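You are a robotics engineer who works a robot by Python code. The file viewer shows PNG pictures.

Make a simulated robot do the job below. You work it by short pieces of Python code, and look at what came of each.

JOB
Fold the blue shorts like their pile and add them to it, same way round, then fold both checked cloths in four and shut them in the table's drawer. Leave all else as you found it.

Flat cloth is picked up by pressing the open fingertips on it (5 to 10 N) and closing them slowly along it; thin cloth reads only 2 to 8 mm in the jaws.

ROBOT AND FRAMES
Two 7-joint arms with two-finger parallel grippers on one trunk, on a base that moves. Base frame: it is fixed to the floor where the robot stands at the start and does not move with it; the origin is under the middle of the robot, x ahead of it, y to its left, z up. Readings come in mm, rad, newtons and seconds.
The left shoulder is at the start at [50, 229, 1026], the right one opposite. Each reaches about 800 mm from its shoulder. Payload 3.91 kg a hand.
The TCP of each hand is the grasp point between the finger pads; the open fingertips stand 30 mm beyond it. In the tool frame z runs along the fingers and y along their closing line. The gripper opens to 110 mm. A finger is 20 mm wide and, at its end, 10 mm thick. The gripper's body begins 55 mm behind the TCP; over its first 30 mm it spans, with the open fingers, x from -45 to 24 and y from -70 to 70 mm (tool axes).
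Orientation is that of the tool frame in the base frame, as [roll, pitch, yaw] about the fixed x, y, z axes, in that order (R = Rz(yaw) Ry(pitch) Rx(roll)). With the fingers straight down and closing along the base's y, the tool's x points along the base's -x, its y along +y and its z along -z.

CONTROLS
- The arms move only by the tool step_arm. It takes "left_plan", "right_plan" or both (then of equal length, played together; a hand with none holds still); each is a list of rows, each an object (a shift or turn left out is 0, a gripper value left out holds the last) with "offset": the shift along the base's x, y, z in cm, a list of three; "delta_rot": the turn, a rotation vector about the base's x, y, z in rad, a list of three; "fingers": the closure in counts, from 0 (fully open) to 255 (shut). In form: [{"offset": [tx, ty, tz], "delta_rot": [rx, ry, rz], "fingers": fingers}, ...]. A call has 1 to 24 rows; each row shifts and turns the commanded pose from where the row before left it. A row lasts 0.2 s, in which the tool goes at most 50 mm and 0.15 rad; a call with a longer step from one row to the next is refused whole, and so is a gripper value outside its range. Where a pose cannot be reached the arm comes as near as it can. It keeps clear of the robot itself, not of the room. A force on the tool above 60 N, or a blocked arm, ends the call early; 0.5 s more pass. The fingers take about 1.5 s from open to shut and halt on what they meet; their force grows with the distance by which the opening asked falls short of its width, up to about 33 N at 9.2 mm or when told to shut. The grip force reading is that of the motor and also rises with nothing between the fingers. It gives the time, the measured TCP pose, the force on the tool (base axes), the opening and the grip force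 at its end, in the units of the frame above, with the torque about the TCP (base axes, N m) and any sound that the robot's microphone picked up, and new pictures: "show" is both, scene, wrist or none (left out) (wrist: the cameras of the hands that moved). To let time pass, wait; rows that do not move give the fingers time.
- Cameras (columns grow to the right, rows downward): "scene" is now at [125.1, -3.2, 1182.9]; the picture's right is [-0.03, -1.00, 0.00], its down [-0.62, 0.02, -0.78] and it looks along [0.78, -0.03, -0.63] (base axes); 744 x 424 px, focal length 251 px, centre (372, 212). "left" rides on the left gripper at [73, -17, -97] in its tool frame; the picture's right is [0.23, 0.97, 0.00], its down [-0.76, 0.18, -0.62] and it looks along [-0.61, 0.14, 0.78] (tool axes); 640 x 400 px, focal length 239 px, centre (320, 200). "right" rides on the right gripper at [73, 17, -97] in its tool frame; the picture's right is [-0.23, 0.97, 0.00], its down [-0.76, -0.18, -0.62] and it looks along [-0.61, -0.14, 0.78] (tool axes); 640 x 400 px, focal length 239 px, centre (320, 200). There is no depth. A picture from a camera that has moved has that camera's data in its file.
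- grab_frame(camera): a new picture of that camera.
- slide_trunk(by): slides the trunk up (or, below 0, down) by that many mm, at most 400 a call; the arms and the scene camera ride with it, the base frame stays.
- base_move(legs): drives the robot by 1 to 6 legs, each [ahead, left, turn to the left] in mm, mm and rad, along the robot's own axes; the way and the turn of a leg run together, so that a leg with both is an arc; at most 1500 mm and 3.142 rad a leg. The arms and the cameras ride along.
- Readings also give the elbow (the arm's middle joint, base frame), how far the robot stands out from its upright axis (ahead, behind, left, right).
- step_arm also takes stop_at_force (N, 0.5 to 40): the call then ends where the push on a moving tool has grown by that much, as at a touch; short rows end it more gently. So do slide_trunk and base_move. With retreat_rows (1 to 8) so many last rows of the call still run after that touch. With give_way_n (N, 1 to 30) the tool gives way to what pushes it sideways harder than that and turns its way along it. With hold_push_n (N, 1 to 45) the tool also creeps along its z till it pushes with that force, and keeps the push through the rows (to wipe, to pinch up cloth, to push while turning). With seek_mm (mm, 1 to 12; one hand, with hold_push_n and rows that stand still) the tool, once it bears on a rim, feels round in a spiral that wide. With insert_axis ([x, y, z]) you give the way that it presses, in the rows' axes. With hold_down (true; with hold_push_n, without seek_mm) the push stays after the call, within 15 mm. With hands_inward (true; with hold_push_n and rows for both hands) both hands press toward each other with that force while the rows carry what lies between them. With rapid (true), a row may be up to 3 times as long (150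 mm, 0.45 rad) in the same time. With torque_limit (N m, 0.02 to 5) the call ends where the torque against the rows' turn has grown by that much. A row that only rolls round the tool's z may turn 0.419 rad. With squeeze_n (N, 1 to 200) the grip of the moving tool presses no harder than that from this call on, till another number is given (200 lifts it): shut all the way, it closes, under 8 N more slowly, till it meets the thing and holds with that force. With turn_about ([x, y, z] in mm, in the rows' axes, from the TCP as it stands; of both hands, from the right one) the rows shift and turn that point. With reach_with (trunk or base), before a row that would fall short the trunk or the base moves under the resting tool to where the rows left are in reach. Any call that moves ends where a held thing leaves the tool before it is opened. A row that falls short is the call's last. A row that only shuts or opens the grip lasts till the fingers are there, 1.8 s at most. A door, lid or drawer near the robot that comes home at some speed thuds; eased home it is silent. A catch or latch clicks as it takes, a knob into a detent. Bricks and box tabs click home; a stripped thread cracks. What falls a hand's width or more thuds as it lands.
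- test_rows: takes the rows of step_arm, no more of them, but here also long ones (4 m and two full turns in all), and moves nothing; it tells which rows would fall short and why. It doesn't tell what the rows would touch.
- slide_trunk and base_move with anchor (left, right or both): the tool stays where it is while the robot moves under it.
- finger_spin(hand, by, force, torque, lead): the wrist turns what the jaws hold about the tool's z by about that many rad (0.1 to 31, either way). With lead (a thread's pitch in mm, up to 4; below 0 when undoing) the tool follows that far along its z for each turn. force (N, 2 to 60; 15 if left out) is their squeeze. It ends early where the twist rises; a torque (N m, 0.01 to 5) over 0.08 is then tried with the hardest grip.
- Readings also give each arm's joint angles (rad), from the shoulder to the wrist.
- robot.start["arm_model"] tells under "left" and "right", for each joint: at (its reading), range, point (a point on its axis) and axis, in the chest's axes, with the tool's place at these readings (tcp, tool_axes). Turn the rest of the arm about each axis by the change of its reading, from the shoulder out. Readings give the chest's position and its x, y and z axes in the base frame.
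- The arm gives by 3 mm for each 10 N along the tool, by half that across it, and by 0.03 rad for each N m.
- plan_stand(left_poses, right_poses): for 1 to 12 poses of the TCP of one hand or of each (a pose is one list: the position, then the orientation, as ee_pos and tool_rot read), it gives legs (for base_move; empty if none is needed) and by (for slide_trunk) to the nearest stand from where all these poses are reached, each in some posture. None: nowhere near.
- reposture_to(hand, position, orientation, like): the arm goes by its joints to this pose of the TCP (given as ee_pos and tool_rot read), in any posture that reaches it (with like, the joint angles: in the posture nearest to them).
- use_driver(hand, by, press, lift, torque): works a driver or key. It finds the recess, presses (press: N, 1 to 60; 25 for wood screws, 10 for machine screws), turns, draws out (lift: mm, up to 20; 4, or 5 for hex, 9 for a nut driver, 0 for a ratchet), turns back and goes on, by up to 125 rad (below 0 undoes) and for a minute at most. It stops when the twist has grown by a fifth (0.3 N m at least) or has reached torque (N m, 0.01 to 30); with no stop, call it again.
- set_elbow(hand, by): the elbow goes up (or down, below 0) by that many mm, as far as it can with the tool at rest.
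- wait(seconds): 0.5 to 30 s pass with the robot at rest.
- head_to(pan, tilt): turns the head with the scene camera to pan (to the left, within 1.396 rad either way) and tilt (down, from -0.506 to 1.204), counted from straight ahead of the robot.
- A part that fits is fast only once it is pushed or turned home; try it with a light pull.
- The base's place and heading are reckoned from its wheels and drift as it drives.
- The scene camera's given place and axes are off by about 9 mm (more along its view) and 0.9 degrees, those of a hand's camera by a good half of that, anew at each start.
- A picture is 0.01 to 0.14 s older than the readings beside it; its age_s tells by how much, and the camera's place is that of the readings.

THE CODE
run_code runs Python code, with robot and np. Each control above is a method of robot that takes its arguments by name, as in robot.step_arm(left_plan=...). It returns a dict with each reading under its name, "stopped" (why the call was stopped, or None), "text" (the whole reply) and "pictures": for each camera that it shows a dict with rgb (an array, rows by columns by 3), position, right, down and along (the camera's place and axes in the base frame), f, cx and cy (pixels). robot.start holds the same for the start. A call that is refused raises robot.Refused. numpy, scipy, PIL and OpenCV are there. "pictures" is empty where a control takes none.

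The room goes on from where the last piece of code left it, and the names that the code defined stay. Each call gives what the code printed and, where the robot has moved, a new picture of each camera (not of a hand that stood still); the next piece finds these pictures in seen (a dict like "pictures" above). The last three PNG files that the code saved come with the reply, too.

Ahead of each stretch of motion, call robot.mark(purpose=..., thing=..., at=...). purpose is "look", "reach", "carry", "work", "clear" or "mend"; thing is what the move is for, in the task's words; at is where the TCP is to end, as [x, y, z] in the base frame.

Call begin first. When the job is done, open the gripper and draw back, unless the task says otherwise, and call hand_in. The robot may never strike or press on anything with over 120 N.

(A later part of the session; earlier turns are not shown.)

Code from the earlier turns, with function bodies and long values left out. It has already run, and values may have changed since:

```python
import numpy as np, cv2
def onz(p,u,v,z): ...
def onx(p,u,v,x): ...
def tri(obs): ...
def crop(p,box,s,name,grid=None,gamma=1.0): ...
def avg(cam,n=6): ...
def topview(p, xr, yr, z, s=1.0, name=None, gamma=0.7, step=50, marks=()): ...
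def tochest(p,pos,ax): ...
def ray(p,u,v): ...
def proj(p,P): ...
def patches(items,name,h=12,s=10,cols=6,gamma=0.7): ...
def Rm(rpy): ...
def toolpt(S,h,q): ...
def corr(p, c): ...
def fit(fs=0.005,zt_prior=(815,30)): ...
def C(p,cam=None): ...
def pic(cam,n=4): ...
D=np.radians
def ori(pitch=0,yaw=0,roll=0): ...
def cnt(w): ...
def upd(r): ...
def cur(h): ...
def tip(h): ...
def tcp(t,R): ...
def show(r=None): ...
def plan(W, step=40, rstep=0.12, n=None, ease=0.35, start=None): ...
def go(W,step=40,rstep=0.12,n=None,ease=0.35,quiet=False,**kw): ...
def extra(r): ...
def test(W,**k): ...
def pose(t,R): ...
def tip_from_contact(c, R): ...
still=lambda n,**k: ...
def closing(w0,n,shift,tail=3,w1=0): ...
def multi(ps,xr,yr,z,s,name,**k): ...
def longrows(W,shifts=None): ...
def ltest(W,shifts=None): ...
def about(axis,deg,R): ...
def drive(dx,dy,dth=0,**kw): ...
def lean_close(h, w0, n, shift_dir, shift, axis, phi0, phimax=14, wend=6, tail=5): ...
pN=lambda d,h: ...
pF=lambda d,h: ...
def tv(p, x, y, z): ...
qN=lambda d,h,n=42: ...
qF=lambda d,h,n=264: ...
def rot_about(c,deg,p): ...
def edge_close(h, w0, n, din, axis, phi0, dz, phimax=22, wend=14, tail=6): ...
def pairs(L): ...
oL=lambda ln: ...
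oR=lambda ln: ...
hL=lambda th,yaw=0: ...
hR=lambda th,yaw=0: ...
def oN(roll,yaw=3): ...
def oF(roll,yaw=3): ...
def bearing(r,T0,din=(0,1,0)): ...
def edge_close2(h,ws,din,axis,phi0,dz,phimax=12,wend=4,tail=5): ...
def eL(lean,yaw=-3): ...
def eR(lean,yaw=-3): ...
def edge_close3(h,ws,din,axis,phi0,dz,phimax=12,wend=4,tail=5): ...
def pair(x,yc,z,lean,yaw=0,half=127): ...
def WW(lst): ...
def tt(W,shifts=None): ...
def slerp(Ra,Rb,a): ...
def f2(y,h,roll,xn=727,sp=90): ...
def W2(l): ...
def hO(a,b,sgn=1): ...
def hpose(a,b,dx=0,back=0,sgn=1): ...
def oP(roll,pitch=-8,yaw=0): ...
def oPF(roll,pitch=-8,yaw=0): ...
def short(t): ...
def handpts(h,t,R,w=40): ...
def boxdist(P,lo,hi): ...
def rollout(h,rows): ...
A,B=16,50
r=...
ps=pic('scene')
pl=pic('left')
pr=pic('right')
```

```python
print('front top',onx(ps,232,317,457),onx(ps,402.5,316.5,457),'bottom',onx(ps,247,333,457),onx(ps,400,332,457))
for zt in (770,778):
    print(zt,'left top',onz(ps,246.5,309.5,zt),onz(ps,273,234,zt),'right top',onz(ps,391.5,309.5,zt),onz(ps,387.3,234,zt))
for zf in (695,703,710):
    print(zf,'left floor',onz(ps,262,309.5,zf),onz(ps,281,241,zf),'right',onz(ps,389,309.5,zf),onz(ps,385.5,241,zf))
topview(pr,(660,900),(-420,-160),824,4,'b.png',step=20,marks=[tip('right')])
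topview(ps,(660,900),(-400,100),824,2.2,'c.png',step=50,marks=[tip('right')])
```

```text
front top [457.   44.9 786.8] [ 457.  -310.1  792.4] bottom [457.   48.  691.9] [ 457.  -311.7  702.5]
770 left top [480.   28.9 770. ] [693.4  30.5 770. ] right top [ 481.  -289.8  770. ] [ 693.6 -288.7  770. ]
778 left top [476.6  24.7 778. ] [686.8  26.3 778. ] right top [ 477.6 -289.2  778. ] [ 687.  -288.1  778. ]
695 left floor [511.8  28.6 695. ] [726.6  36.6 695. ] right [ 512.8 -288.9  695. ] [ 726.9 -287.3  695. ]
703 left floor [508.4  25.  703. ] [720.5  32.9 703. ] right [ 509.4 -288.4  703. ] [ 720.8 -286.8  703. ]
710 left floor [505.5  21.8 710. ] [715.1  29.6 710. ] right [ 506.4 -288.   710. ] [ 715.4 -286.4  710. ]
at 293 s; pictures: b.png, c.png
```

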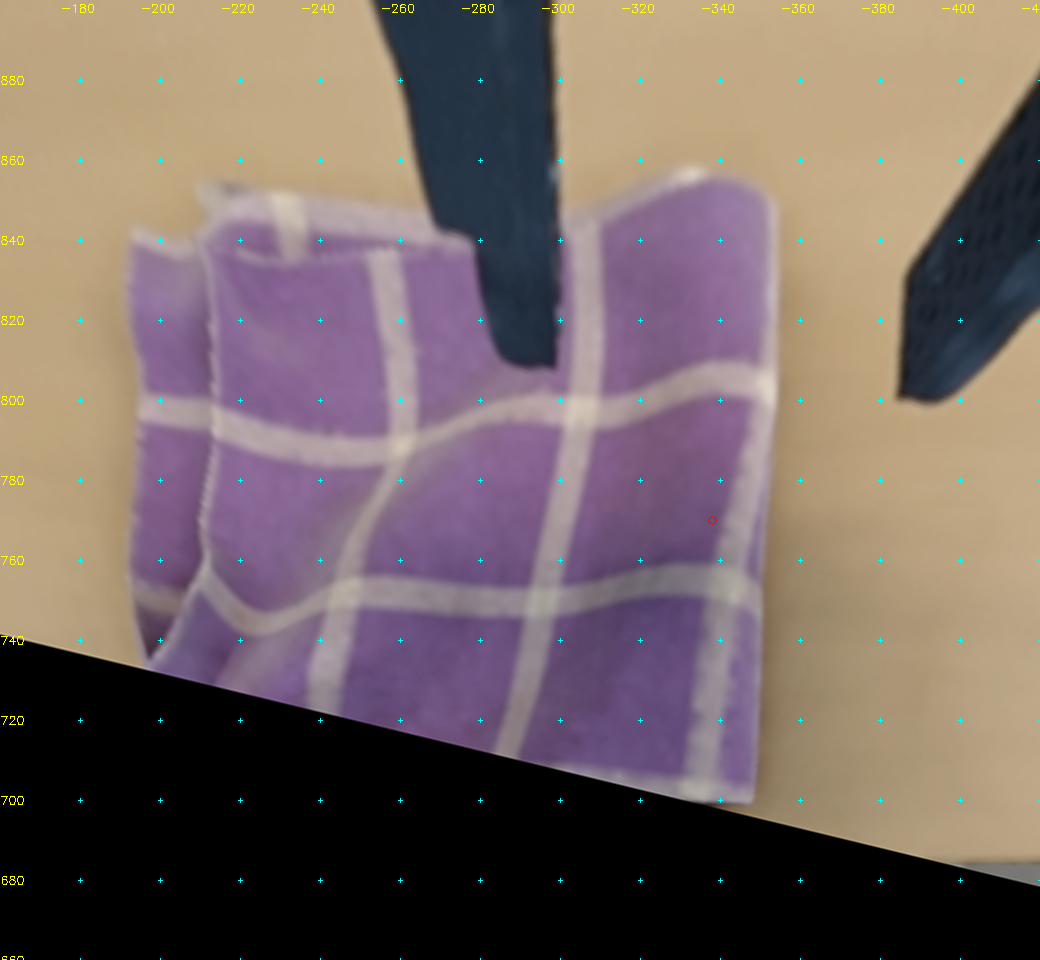

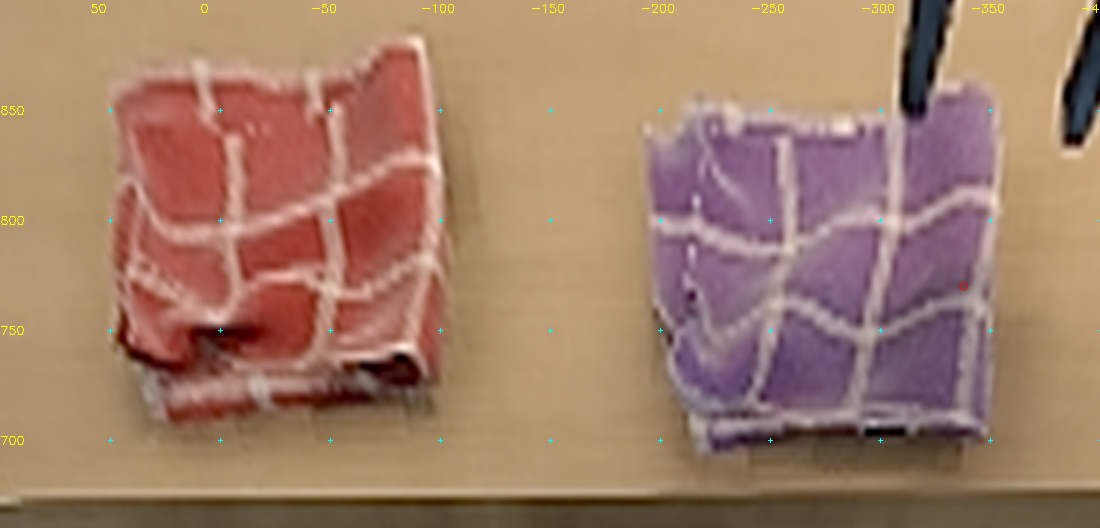

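```python
TBL=((682,-1400,790),(1420,140,817)); FRONT=((455,-313,695),(478,50,791)); LW=((478,25,700),(720,32,778)); RW=((478,-294,700),(720,-286,778))
def clear(h,rows,w=40,boxes=dict(table=TBL,front=FRONT,lw=LW,rw=RW)):
    ro=rollout(h,rows)
    for n,b_ in boxes.items(): print(n,[round(boxdist(handpts(h,*q,w),*b_)) for q in ro])
t0,RL=tip('left'),cur('left')[1]
W={'left':[(t0+[-22,70,8],RL,42),((400,10,800),slerp(RL,oPF(0,-12),0.25),44),((480,110,890),slerp(RL,oPF(0,-12),0.65),46),((620,150,920),oPF(0,-12),46)],
   'right':[((771,-337,882),oP(7.5,-7,-1),53),((774,-335,862),oP(6.5,-5,-2),49),((776,-332,842),oP(5.4,-3,-2),46),((776,-331.5,829),oP(5.4,-3,-2),46)]}
pl_=plan(W,35,0.12); print(len(pl_['left_plan'])); clear('left',pl_['left_plan'],44)
print(robot.test_rows(**{k:v[:24] for k,v in pl_.items()})['text'])
```

```text
19
table [243, 250, 256, 259, 260, 256, 254, 251, 246, 242, 231, 218, 204, 187, 171, 155, 142, 128, 117]
front [14, 21, 27, 31, 34, 40, 51, 53, 51, 65, 83, 103, 118, 128, 139, 153, 167, 182, 195]
lw [45, 52, 64, 76, 85, 79, 79, 78, 83, 95, 112, 128, 137, 144, 151, 157, 161, 163, 164]
rw [158, 181, 205, 226, 247, 269, 291, 310, 329, 347, 363, 378, 389, 399, 408, 415, 421, 425, 425]
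every row is in reach
at 293 s; pictures: scene
```

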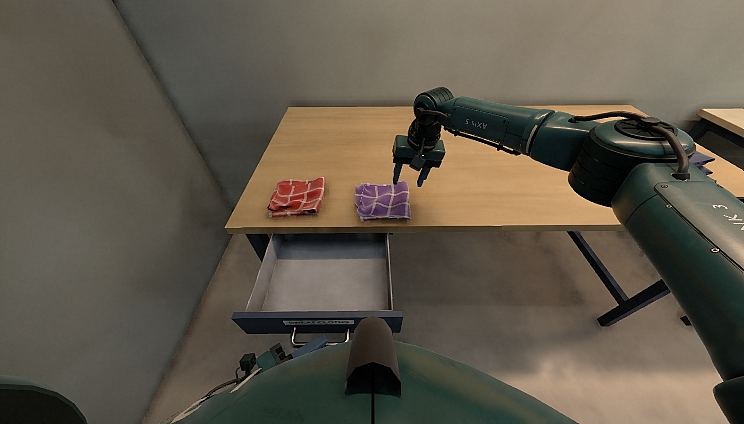

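```python
robot.mark(purpose='clear',thing="table's drawer",at=[614,150,949])
r=upd(robot.step_arm(left_plan=[dict(offset=[0,0,0],fingers=cnt(42))])); print(r['left_width'],r['left_contact_force'])
robot.mark(purpose='reach',thing='purple checked cloth',at=[774,-334,852])
r=go(W,step=35,rstep=0.12)
ps=pic('scene'); pl=pic('left'); pr=pic('right')
topview(pr,(680,880),(-400,-240),824,5,'b.png',step=20,marks=[tip('right')])
crop(pr,(200,20,460,240),4,'a.png',gamma=0.6)
```

```text
41.9 [-0.1, 0.2, 0.6]
t 299.2 stop None base [148.4, -252.4, 0.002] chest [143.0, -251.5, 1156.1]
  left tip [620.6 154.4 920.9] roll,pitch,yaw [  0.   11.8 179.8] F [0.6, 0.6, 0.7] w 44.9 g 0.0 elb [310.0, 254.0, 1234.9]
  right tip [ 776.3 -332.   829.1] roll,pitch,yaw [ 5.6 -3.3 -2.6] F [0.3, 0.6, 0.4] w 48.3 g 0.1 elb [501.1, -487.0, 1108.1]
   > left joints allow a turn about the tool's z of: [3.491, -2.967]
   > right joints allow a turn about the tool's z of: [5.585, -0.349]
at 299 s; pictures: scene, right, left, b.png, a.png
```

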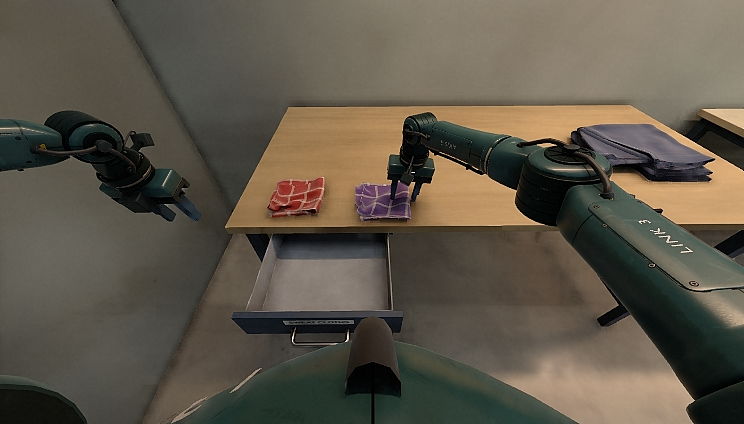

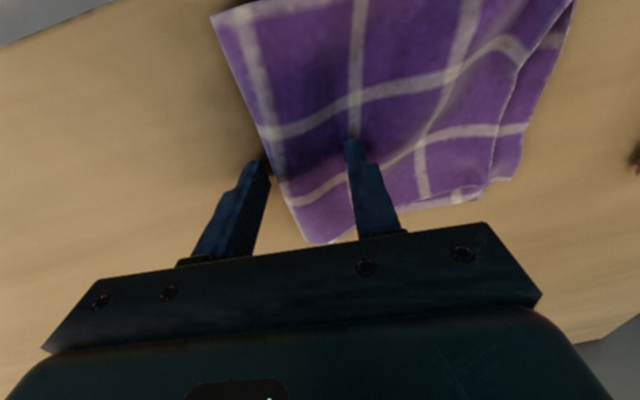

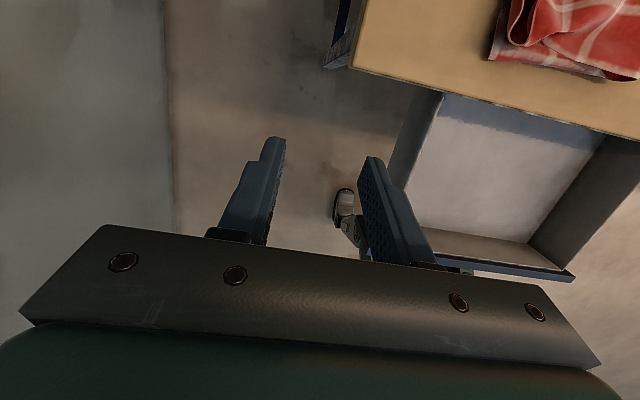

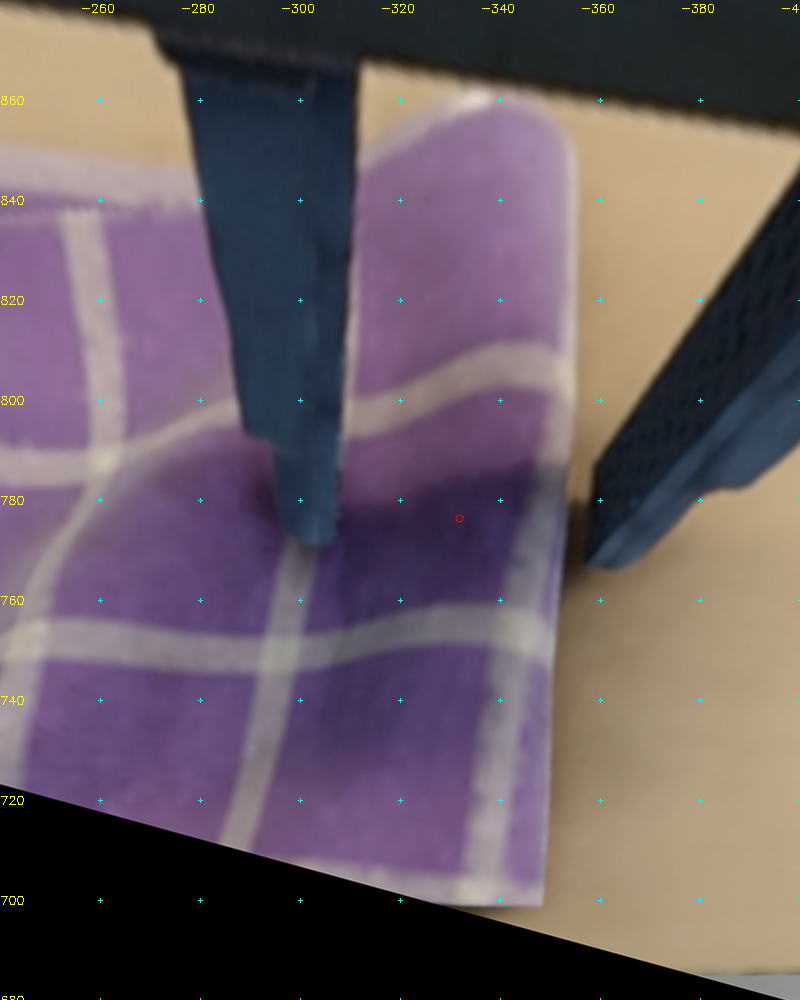

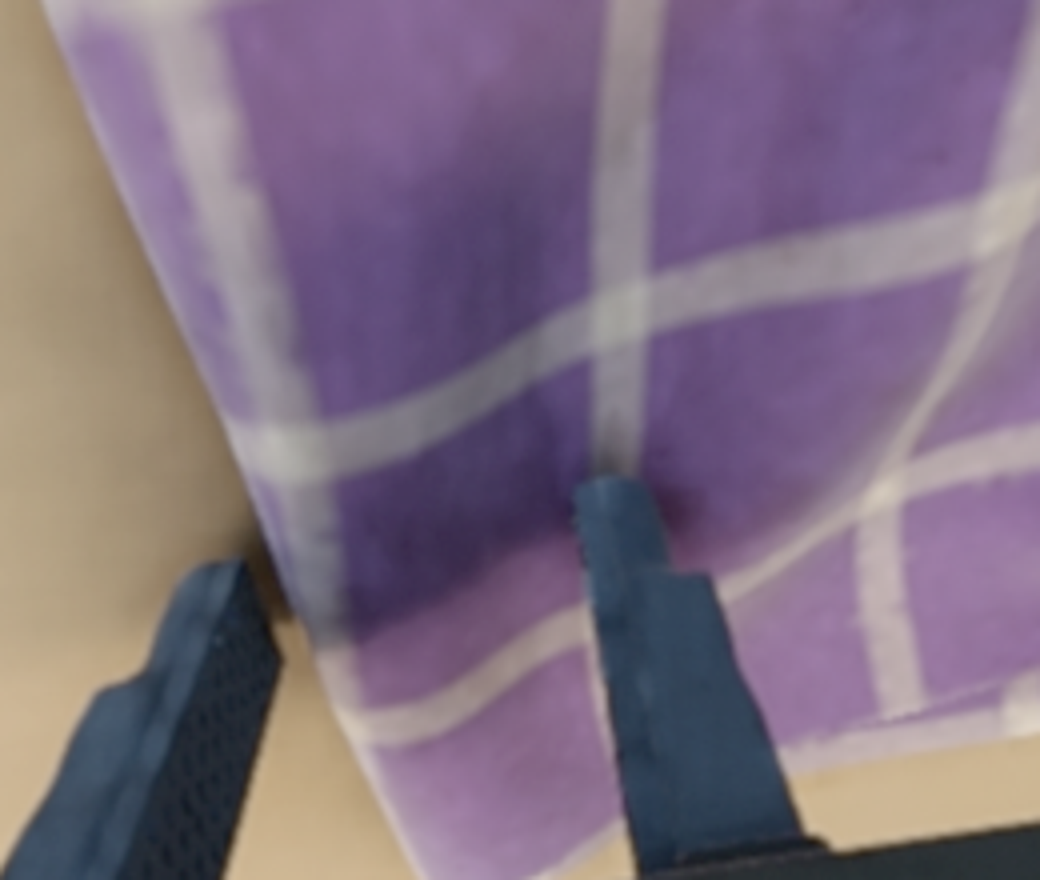

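```python
T0={h:(np.array(r[h+'_ft_torque']),np.array(r[h+'_contact_force'])) for h in('right',)}
r=upd(robot.step_arm(right_plan=still(8),hold_push_n=8,insert_axis=[0,0,-1])); show(); extra(r); bearing(r,T0)
pr=pic('right'); crop(pr,(200,20,460,240),4,'a.png',gamma=0.6)
crop(pl,(360,60,640,300),3.6,'b.png',gamma=0.55,grid=20)
```

```text
t 301.0 stop None base [148.4, -252.3, 0.002] chest [142.5, -251.4, 1156.2]
  left tip [619.4 154.6 921.1] roll,pitch,yaw [  0.   11.9 179.9] F [0.4, 0.1, 0.5] w 44.9 g 0.1 elb [309.0, 254.9, 1235.0]
  right tip [ 776.8 -331.8  821.8] roll,pitch,yaw [ 5.3 -3.3 -2.6] F [-0.9, 1.1, 7.7] w 48.3 g 0.0 elb [500.0, -481.1, 1103.9]
   > right joints allow a turn about the tool's z of: [5.585, -0.349]
right centre of push from tip centre x,y: -7 -42 [-1.2  0.5  7.3]
at 301 s; pictures: scene, right, a.png, b.png
```

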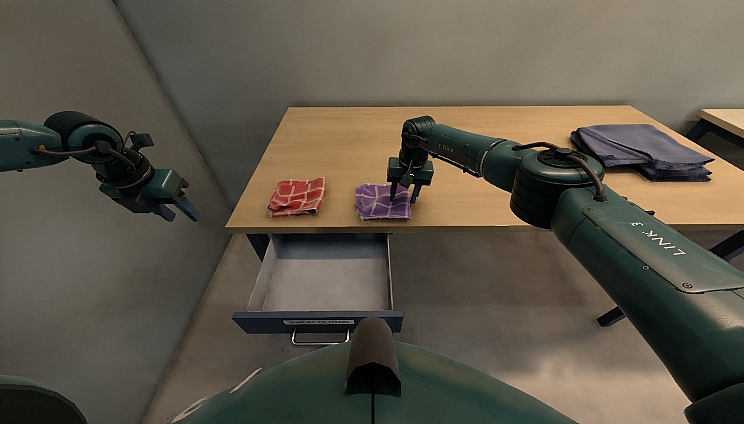

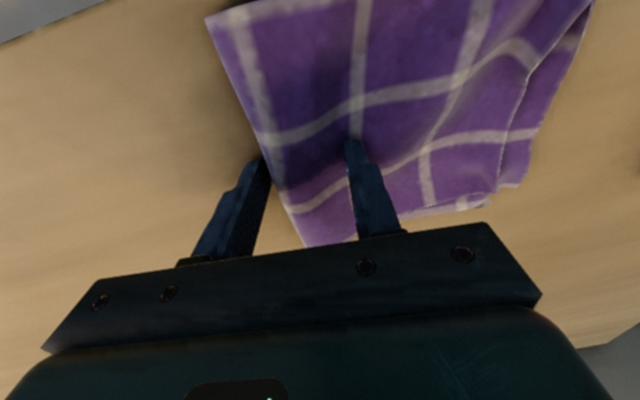

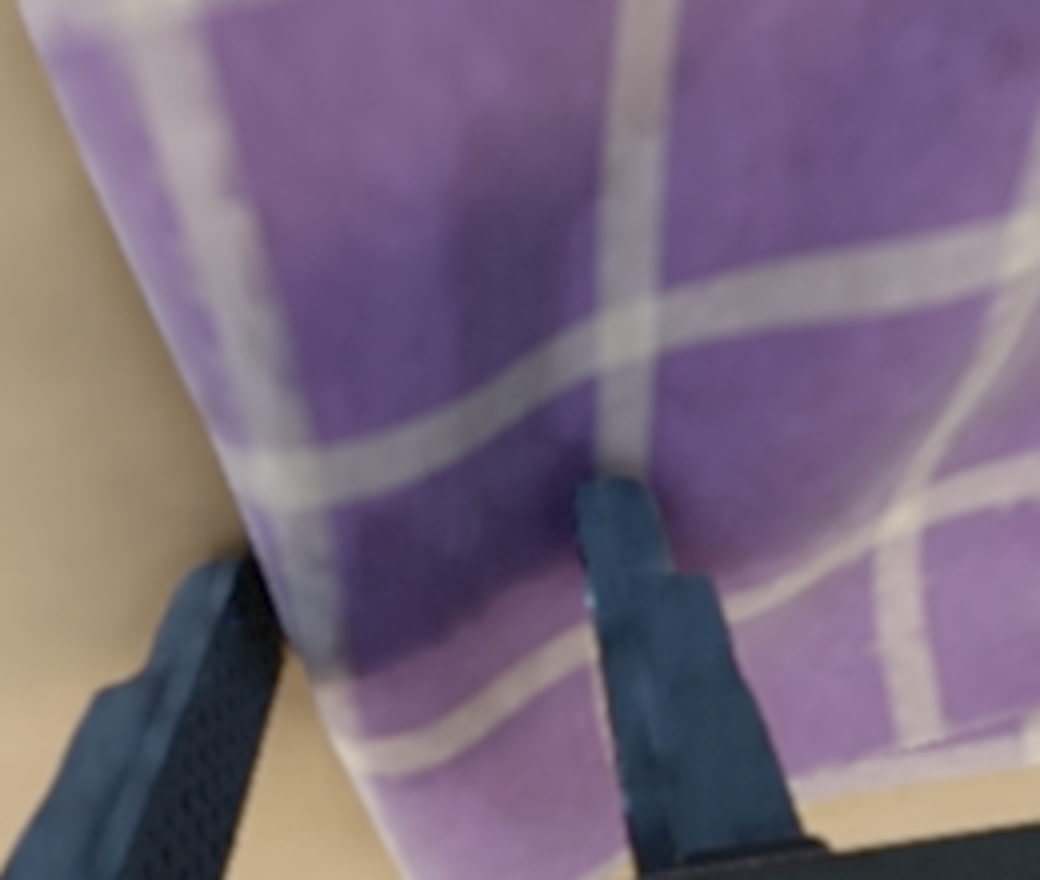

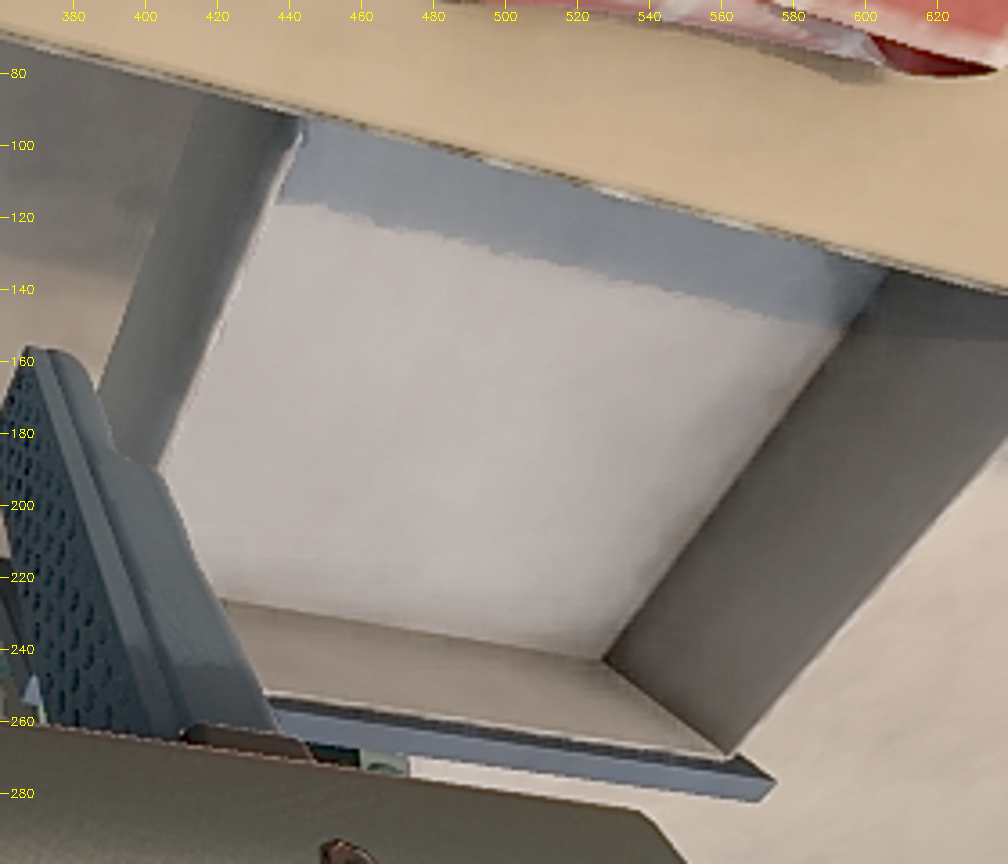

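```python
def ony(p,u,v,y):
    d=ray(p,u,v);o=np.array(p['position']);return o+d*(y-o[1])/d[1]
print('rim corner',tri([(ps,391,310),(pl,562,269)]),'front corner',tri([(ps,402.5,316.5),(pl,570,282.5)]))
for y in(-283,-287,-291): print(y,ony(pl,528,242.5,y),ony(pl,562,269,y),ony(pl,606,135,y))
ax=[np.cos(D(-2)),np.sin(D(-2)),0]; din=[-np.sin(D(-2)),np.cos(D(-2)),0]
b=edge_close3('right',[48,44,40,36,32,28,24,20,16],din,ax,5.4,4.3,phimax=14,wend=9,tail=5)
robot.mark(purpose='reach',thing='purple checked cloth',at=[775,-318,851])
r=upd(robot.step_arm(right_plan=b)); show(); extra(r)
pr=pic('right'); crop(pr,(200,20,460,240),4,'a.png',gamma=0.6)
```

```text
rim corner (array([ 476.4, -287.7,  777.8]), [array([-0.,  0.]), array([ 0., -0.])]) front corner (array([ 458.5, -309.9,  785.8]), [array([-0.2,  0.4]), array([ 0.8, -0.1])])
-283 [ 479.4 -283.   713.1] [ 478.3 -283.   780.6] [ 680.  -283.   709.9]
-287 [ 477.8 -287.   710.1] [ 476.7 -287.   778.2] [ 680.1 -287.   706.9]
-291 [ 476.1 -291.   707.1] [ 475.  -291.   775.8] [ 680.3 -291.   703.9]
t 304.1 stop None base [148.4, -252.3, 0.002] chest [142.4, -251.9, 1156.2]
  left tip [620.3 153.8 921.1] roll,pitch,yaw [  0.   11.9 179.9] F [0.4, 0.2, 0.2] w 44.9 g 0.0 elb [309.8, 253.8, 1235.2]
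  right tip [ 778.3 -317.3  821.5] roll,pitch,yaw [11.4 -2.9 -2.7] F [-1.4, -5.3, 8.2] w 7.4 g 21.6 elb [499.1, -483.9, 1097.9]
   > right joints allow a turn about the tool's z of: [5.585, -0.349]
at 304 s; pictures: scene, right, a.png
```

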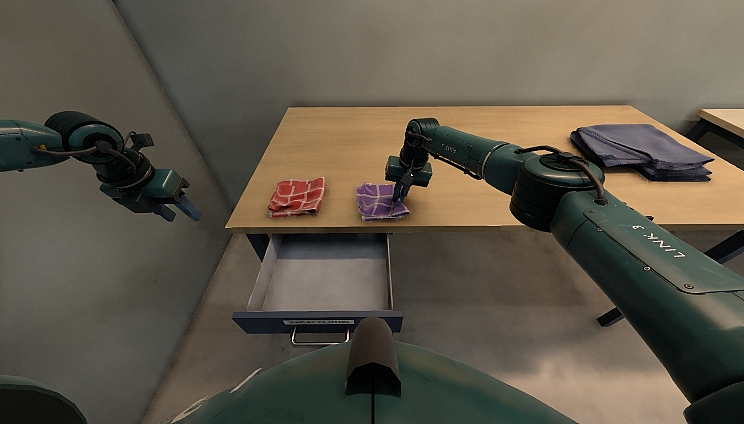

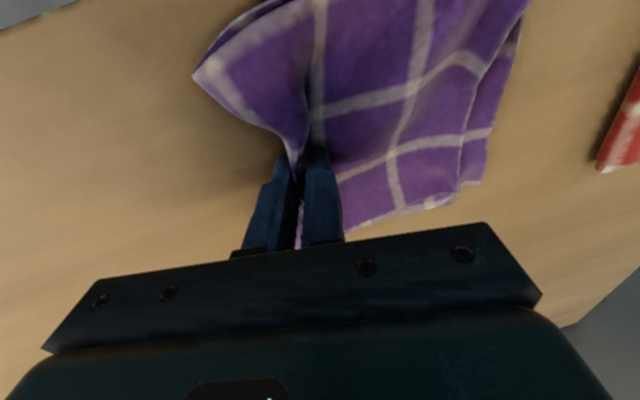

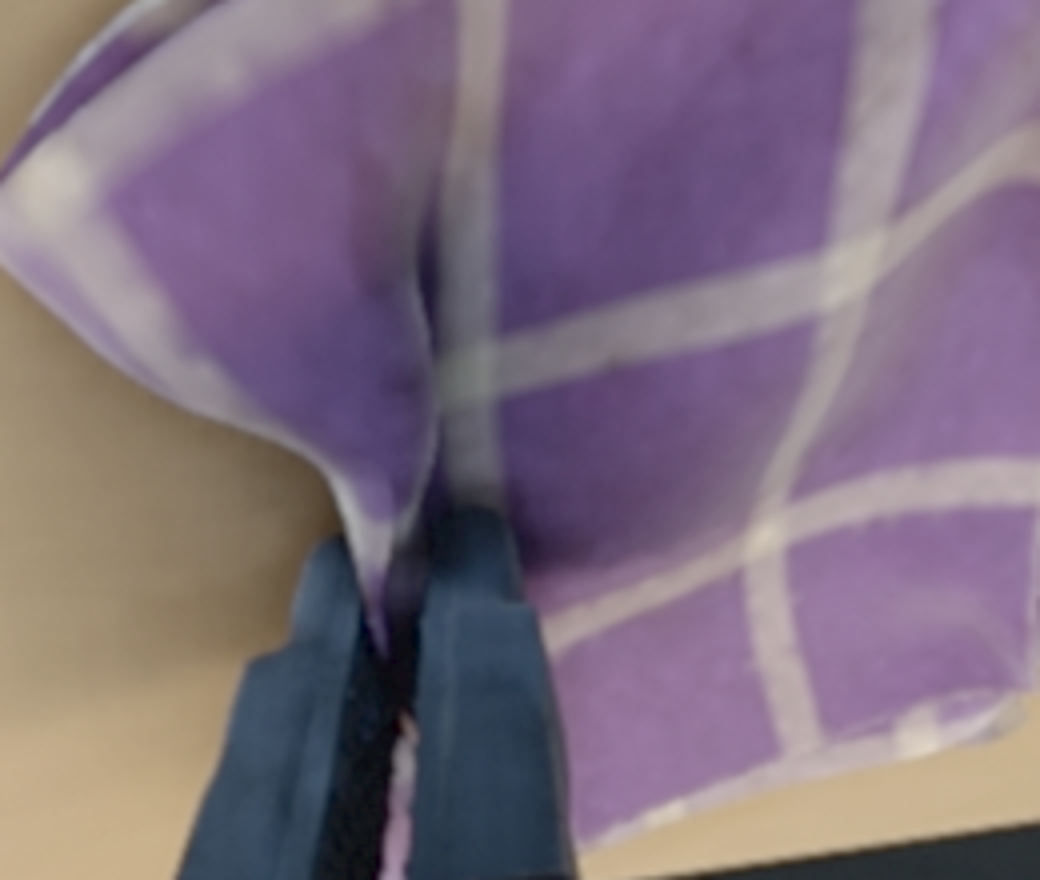

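```python
W={'right':[((778,-302,870),oP(14,-3,-2)),((772,-250,965),oP(20,-3,-1))]}
if ltest(W):
    robot.mark(purpose='carry',thing='purple checked cloth',at=[770,-260,993])
    r=go(W,step=18)
    ps=pic('scene'); pl=pic('left'); pr=pic('right')
    crop(ps,(310,110,450,240),7,'a.png',gamma=0.6,grid=20); crop(pr,(160,0,520,260),2.8,'b.png',gamma=0.6)
```

```text
every row is in reach
t 306.7 stop None base [148.4, -252.3, 0.002] chest [143.2, -251.3, 1156.0]
  left tip [620.6 154.  920.4] roll,pitch,yaw [  0.   11.8 179.9] F [0.4, 0.3, 0.3] w 44.9 g 0.0 elb [309.8, 253.8, 1235.2]
  right tip [ 771.  -245.8  961.9] roll,pitch,yaw [20.2 -2.9 -2.1] F [0.5, 0.3, -0.2] w 6.9 g 20.9 elb [503.9, -483.1, 1160.0]
   > right joints allow a turn about the tool's z of: [5.585, -0.524]
at 308 s; pictures: scene, right, a.png, b.png
```

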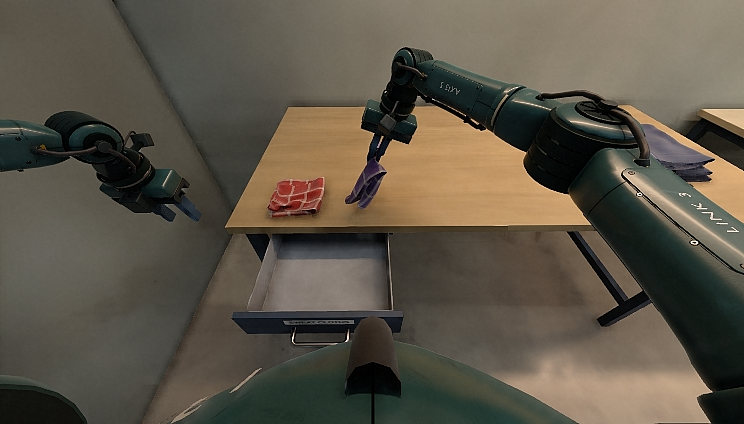

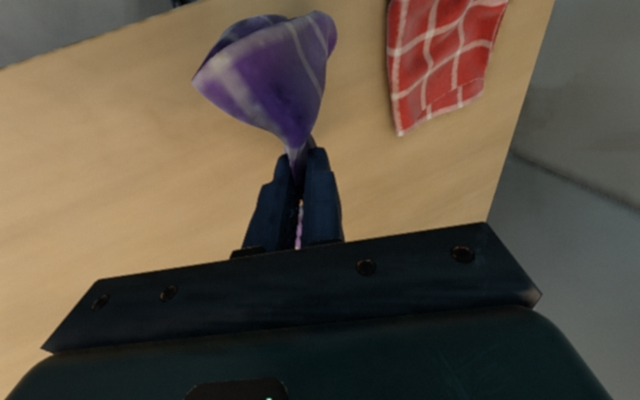

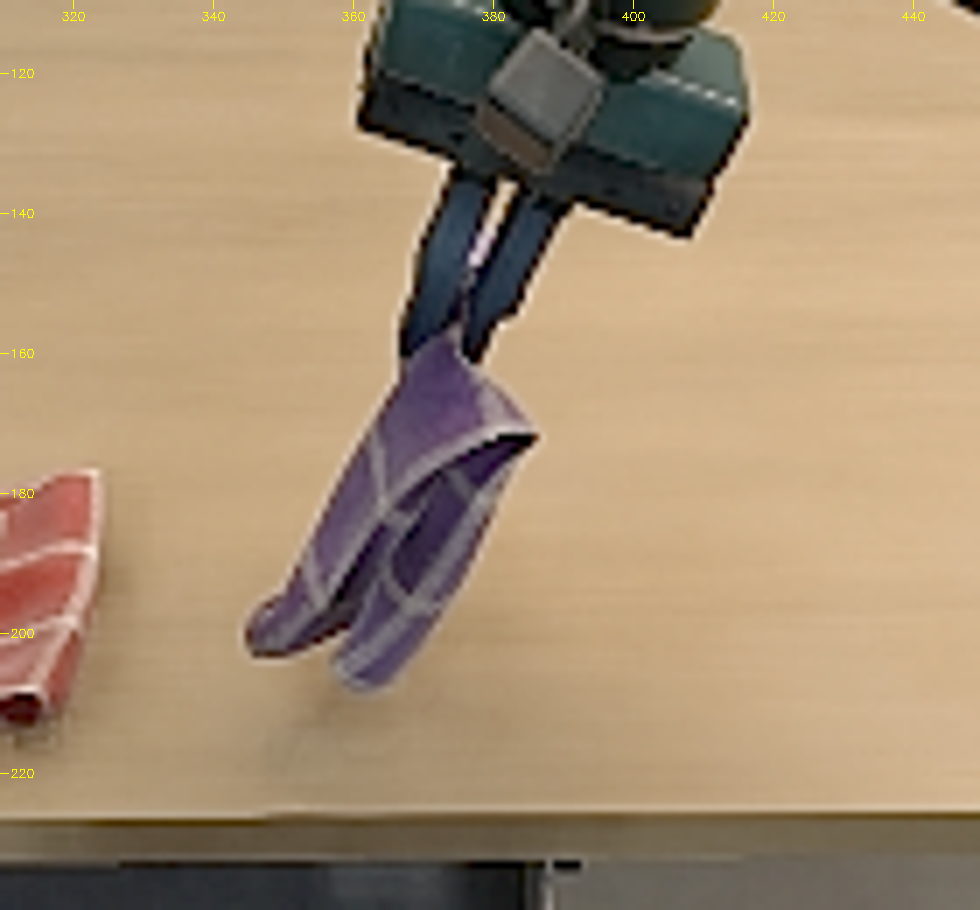

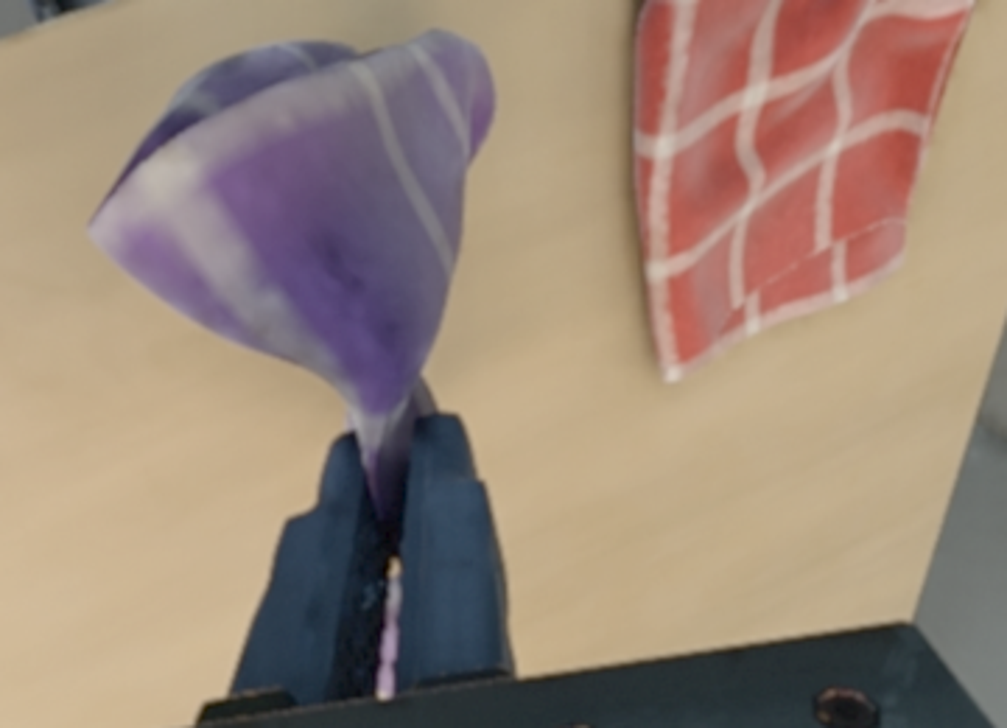

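```python
print(onx(ps,362,208,712),onx(ps,347,202,712),onx(ps,386,172,705),onx(ps,373,161,771))
print('near nose corner',tri([(ps,386.3,172),(pr,192,82)]),'near upper flap corner',tri([(ps,346,201),(pr,331,30)]))
XD=584
Wa={'right':[((690,-190,972),oP(24,-3,0)),((605,-110,950),oP(32,-3,1)),((XD,-80,862),oP(36,-3,1.5))]}
Wb={'right':[((XD,-88,822),oP(36,-3,1.5)),((XD,-124,768),oP(33,-3,1.5)),((XD,-150,722),oP(26,-3,1.5))]}
pl_=plan({'right':Wa['right']+Wb['right']},25,0.1); print(len(pl_['right_plan'])); clear('right',pl_['right_plan'],10)
ltest({'right':Wa['right']+Wb['right']})
```

```text
[ 712.  -220.   853.7] [ 712.  -182.6  875.2] [ 705.  -277.8  974.1] [ 771.  -248.6  958.3]
near nose corner (array([ 711. , -278.8,  969.5]), [array([-0.,  0.]), array([-0.2,  0.1])]) near upper flap corner (array([ 726.5, -178. ,  865.1]), [array([-0.1, -0. ]), array([-0.3,  0. ])])
23
table [142, 145, 147, 148, 148, 148, 147, 146, 145, 144, 141, 131, 116, 103, 88, 71, 61, 56, 55, 55, 55, 56, 56]
front [317, 309, 298, 286, 274, 261, 247, 231, 215, 200, 188, 170, 147, 126, 111, 102, 94, 84, 69, 54, 41, 29, 18]
lw [316, 310, 303, 296, 288, 279, 268, 254, 240, 226, 214, 194, 169, 145, 127, 117, 113, 119, 129, 139, 148, 155, 158]
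rw [186, 189, 193, 197, 202, 207, 212, 218, 224, 223, 216, 203, 183, 163, 144, 125, 108, 90, 72, 58, 47, 36, 27]
every row is in reach
at 308 s; pictures: scene
```

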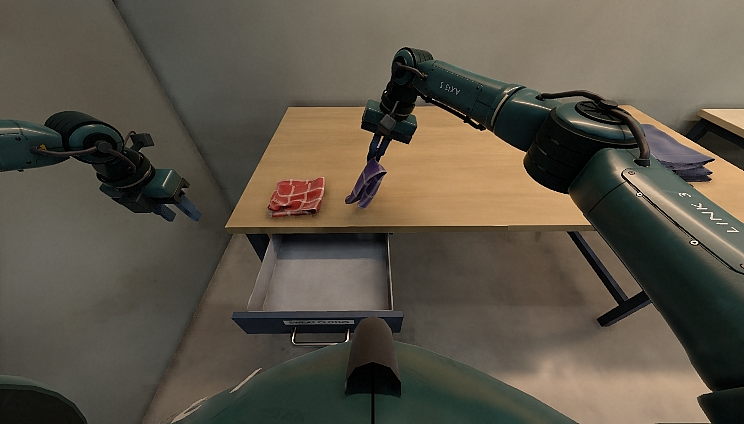

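```python
XD=587
Wa={'right':[((680,-222,972),oP(24,-3,0)),((598,-150,955),oP(32,-3,1)),((XD,-88,858),oP(36,-3,1.5))]}
robot.mark(purpose='carry',thing='purple checked cloth',at=[585,-163,749])
r=go(Wa,step=25,rstep=0.1)
ps=pic('scene'); pl=pic('left'); pr=pic('right')
crop(ps,(230,170,420,340),5.5,'a.png',gamma=0.6,grid=20); crop(pl,(340,40,640,300),3.4,'b.png',gamma=0.6,grid=20)
```

```text
t 311.4 stop None base [148.4, -252.3, 0.002] chest [142.9, -251.6, 1158.7]
  left tip [620.6 153.9 920.5] roll,pitch,yaw [  0.   11.8 179.9] F [0.2, 0.3, 0.3] w 44.9 g 0.1 elb [310.8, 254.1, 1237.0]
  right tip [586.5 -87.7 857.5] roll,pitch,yaw [36.1 -2.2 -0.6] F [0.5, 1.0, -0.6] w 6.4 g 19.1 elb [494.0, -502.0, 1083.0]
   > right joints allow a turn about the tool's z of: [4.887, -1.047]
at 312 s; pictures: scene, right, a.png, b.png
```

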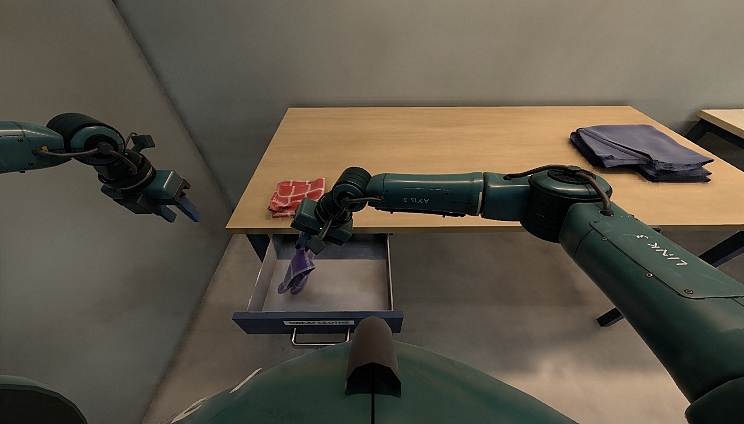

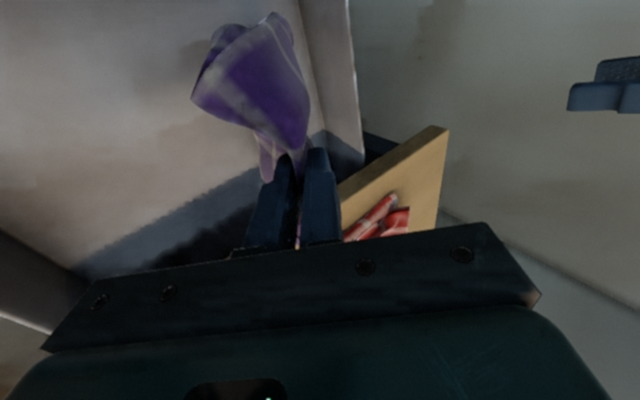

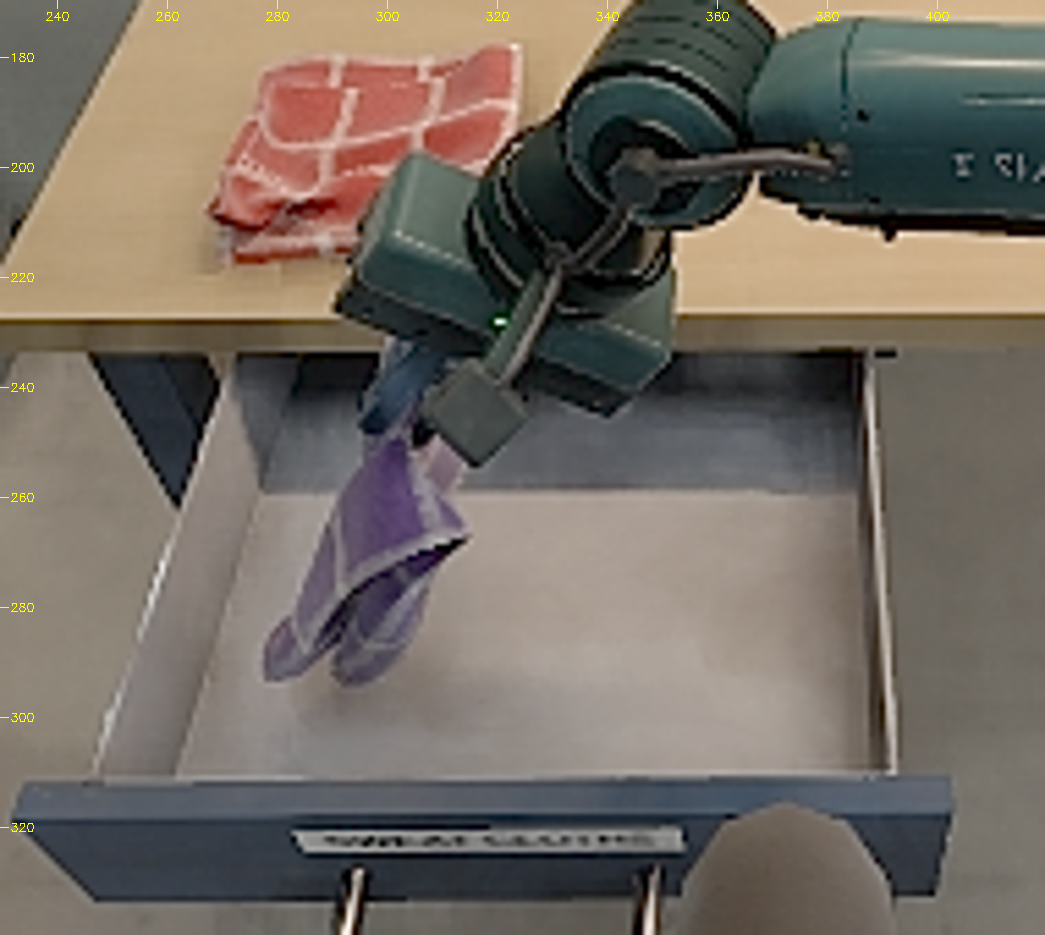

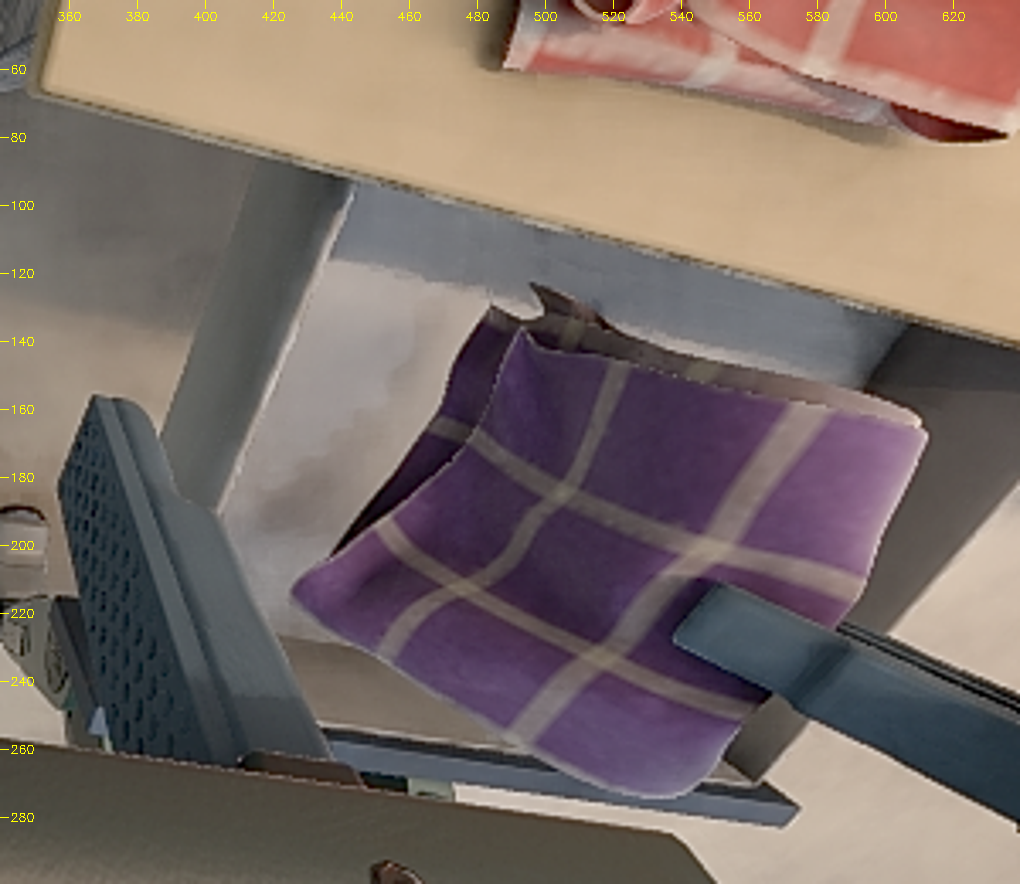

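```python
Wb={'right':[((XD,-96,822),oP(37,-2,1.5)),((XD,-128,768),oP(36,-1,1.5)),((XD,-153,724),oP(32,0,1.5))]}
pl_=plan(Wb,14,0.1); clear('right',pl_['right_plan'],10)
r=go(Wb,step=14,rstep=0.1)
ps=pic('scene'); pl=pic('left'); pr=pic('right')
crop(ps,(230,170,420,340),5.5,'a.png',gamma=0.6,grid=20); crop(pl,(340,40,640,300),3.4,'b.png',gamma=0.6,grid=20); crop(pr,(160,0,560,260),2.6,'c.png',gamma=0.6)
```

```text
table [80, 72, 64, 57, 52, 50, 49, 49, 48, 48, 48, 47, 47]
front [110, 106, 103, 99, 94, 83, 72, 62, 52, 43, 35, 28, 22]
lw [129, 125, 122, 121, 122, 126, 132, 139, 145, 151, 156, 161, 165]
rw [133, 124, 114, 103, 92, 80, 68, 57, 46, 36, 27, 20, 14]
t 314.7 stop None base [148.4, -252.3, 0.002] chest [143.0, -251.5, 1158.7]
  left tip [620.6 153.9 920.4] roll,pitch,yaw [  0.   11.8 179.9] F [0.4, 0.3, 0.2] w 44.9 g 0.0 elb [310.8, 254.1, 1237.0]
  right tip [ 587.1 -153.8  725.1] roll,pitch,yaw [32.2 -0.1  1.9] F [0.4, 0.9, 1.2] w 6.4 g 18.9 elb [469.0, -522.9, 1020.9]
   > right joints allow a turn about the tool's z of: [5.236, -0.698]
at 315 s; pictures: scene, right, a.png, b.png, c.png
```

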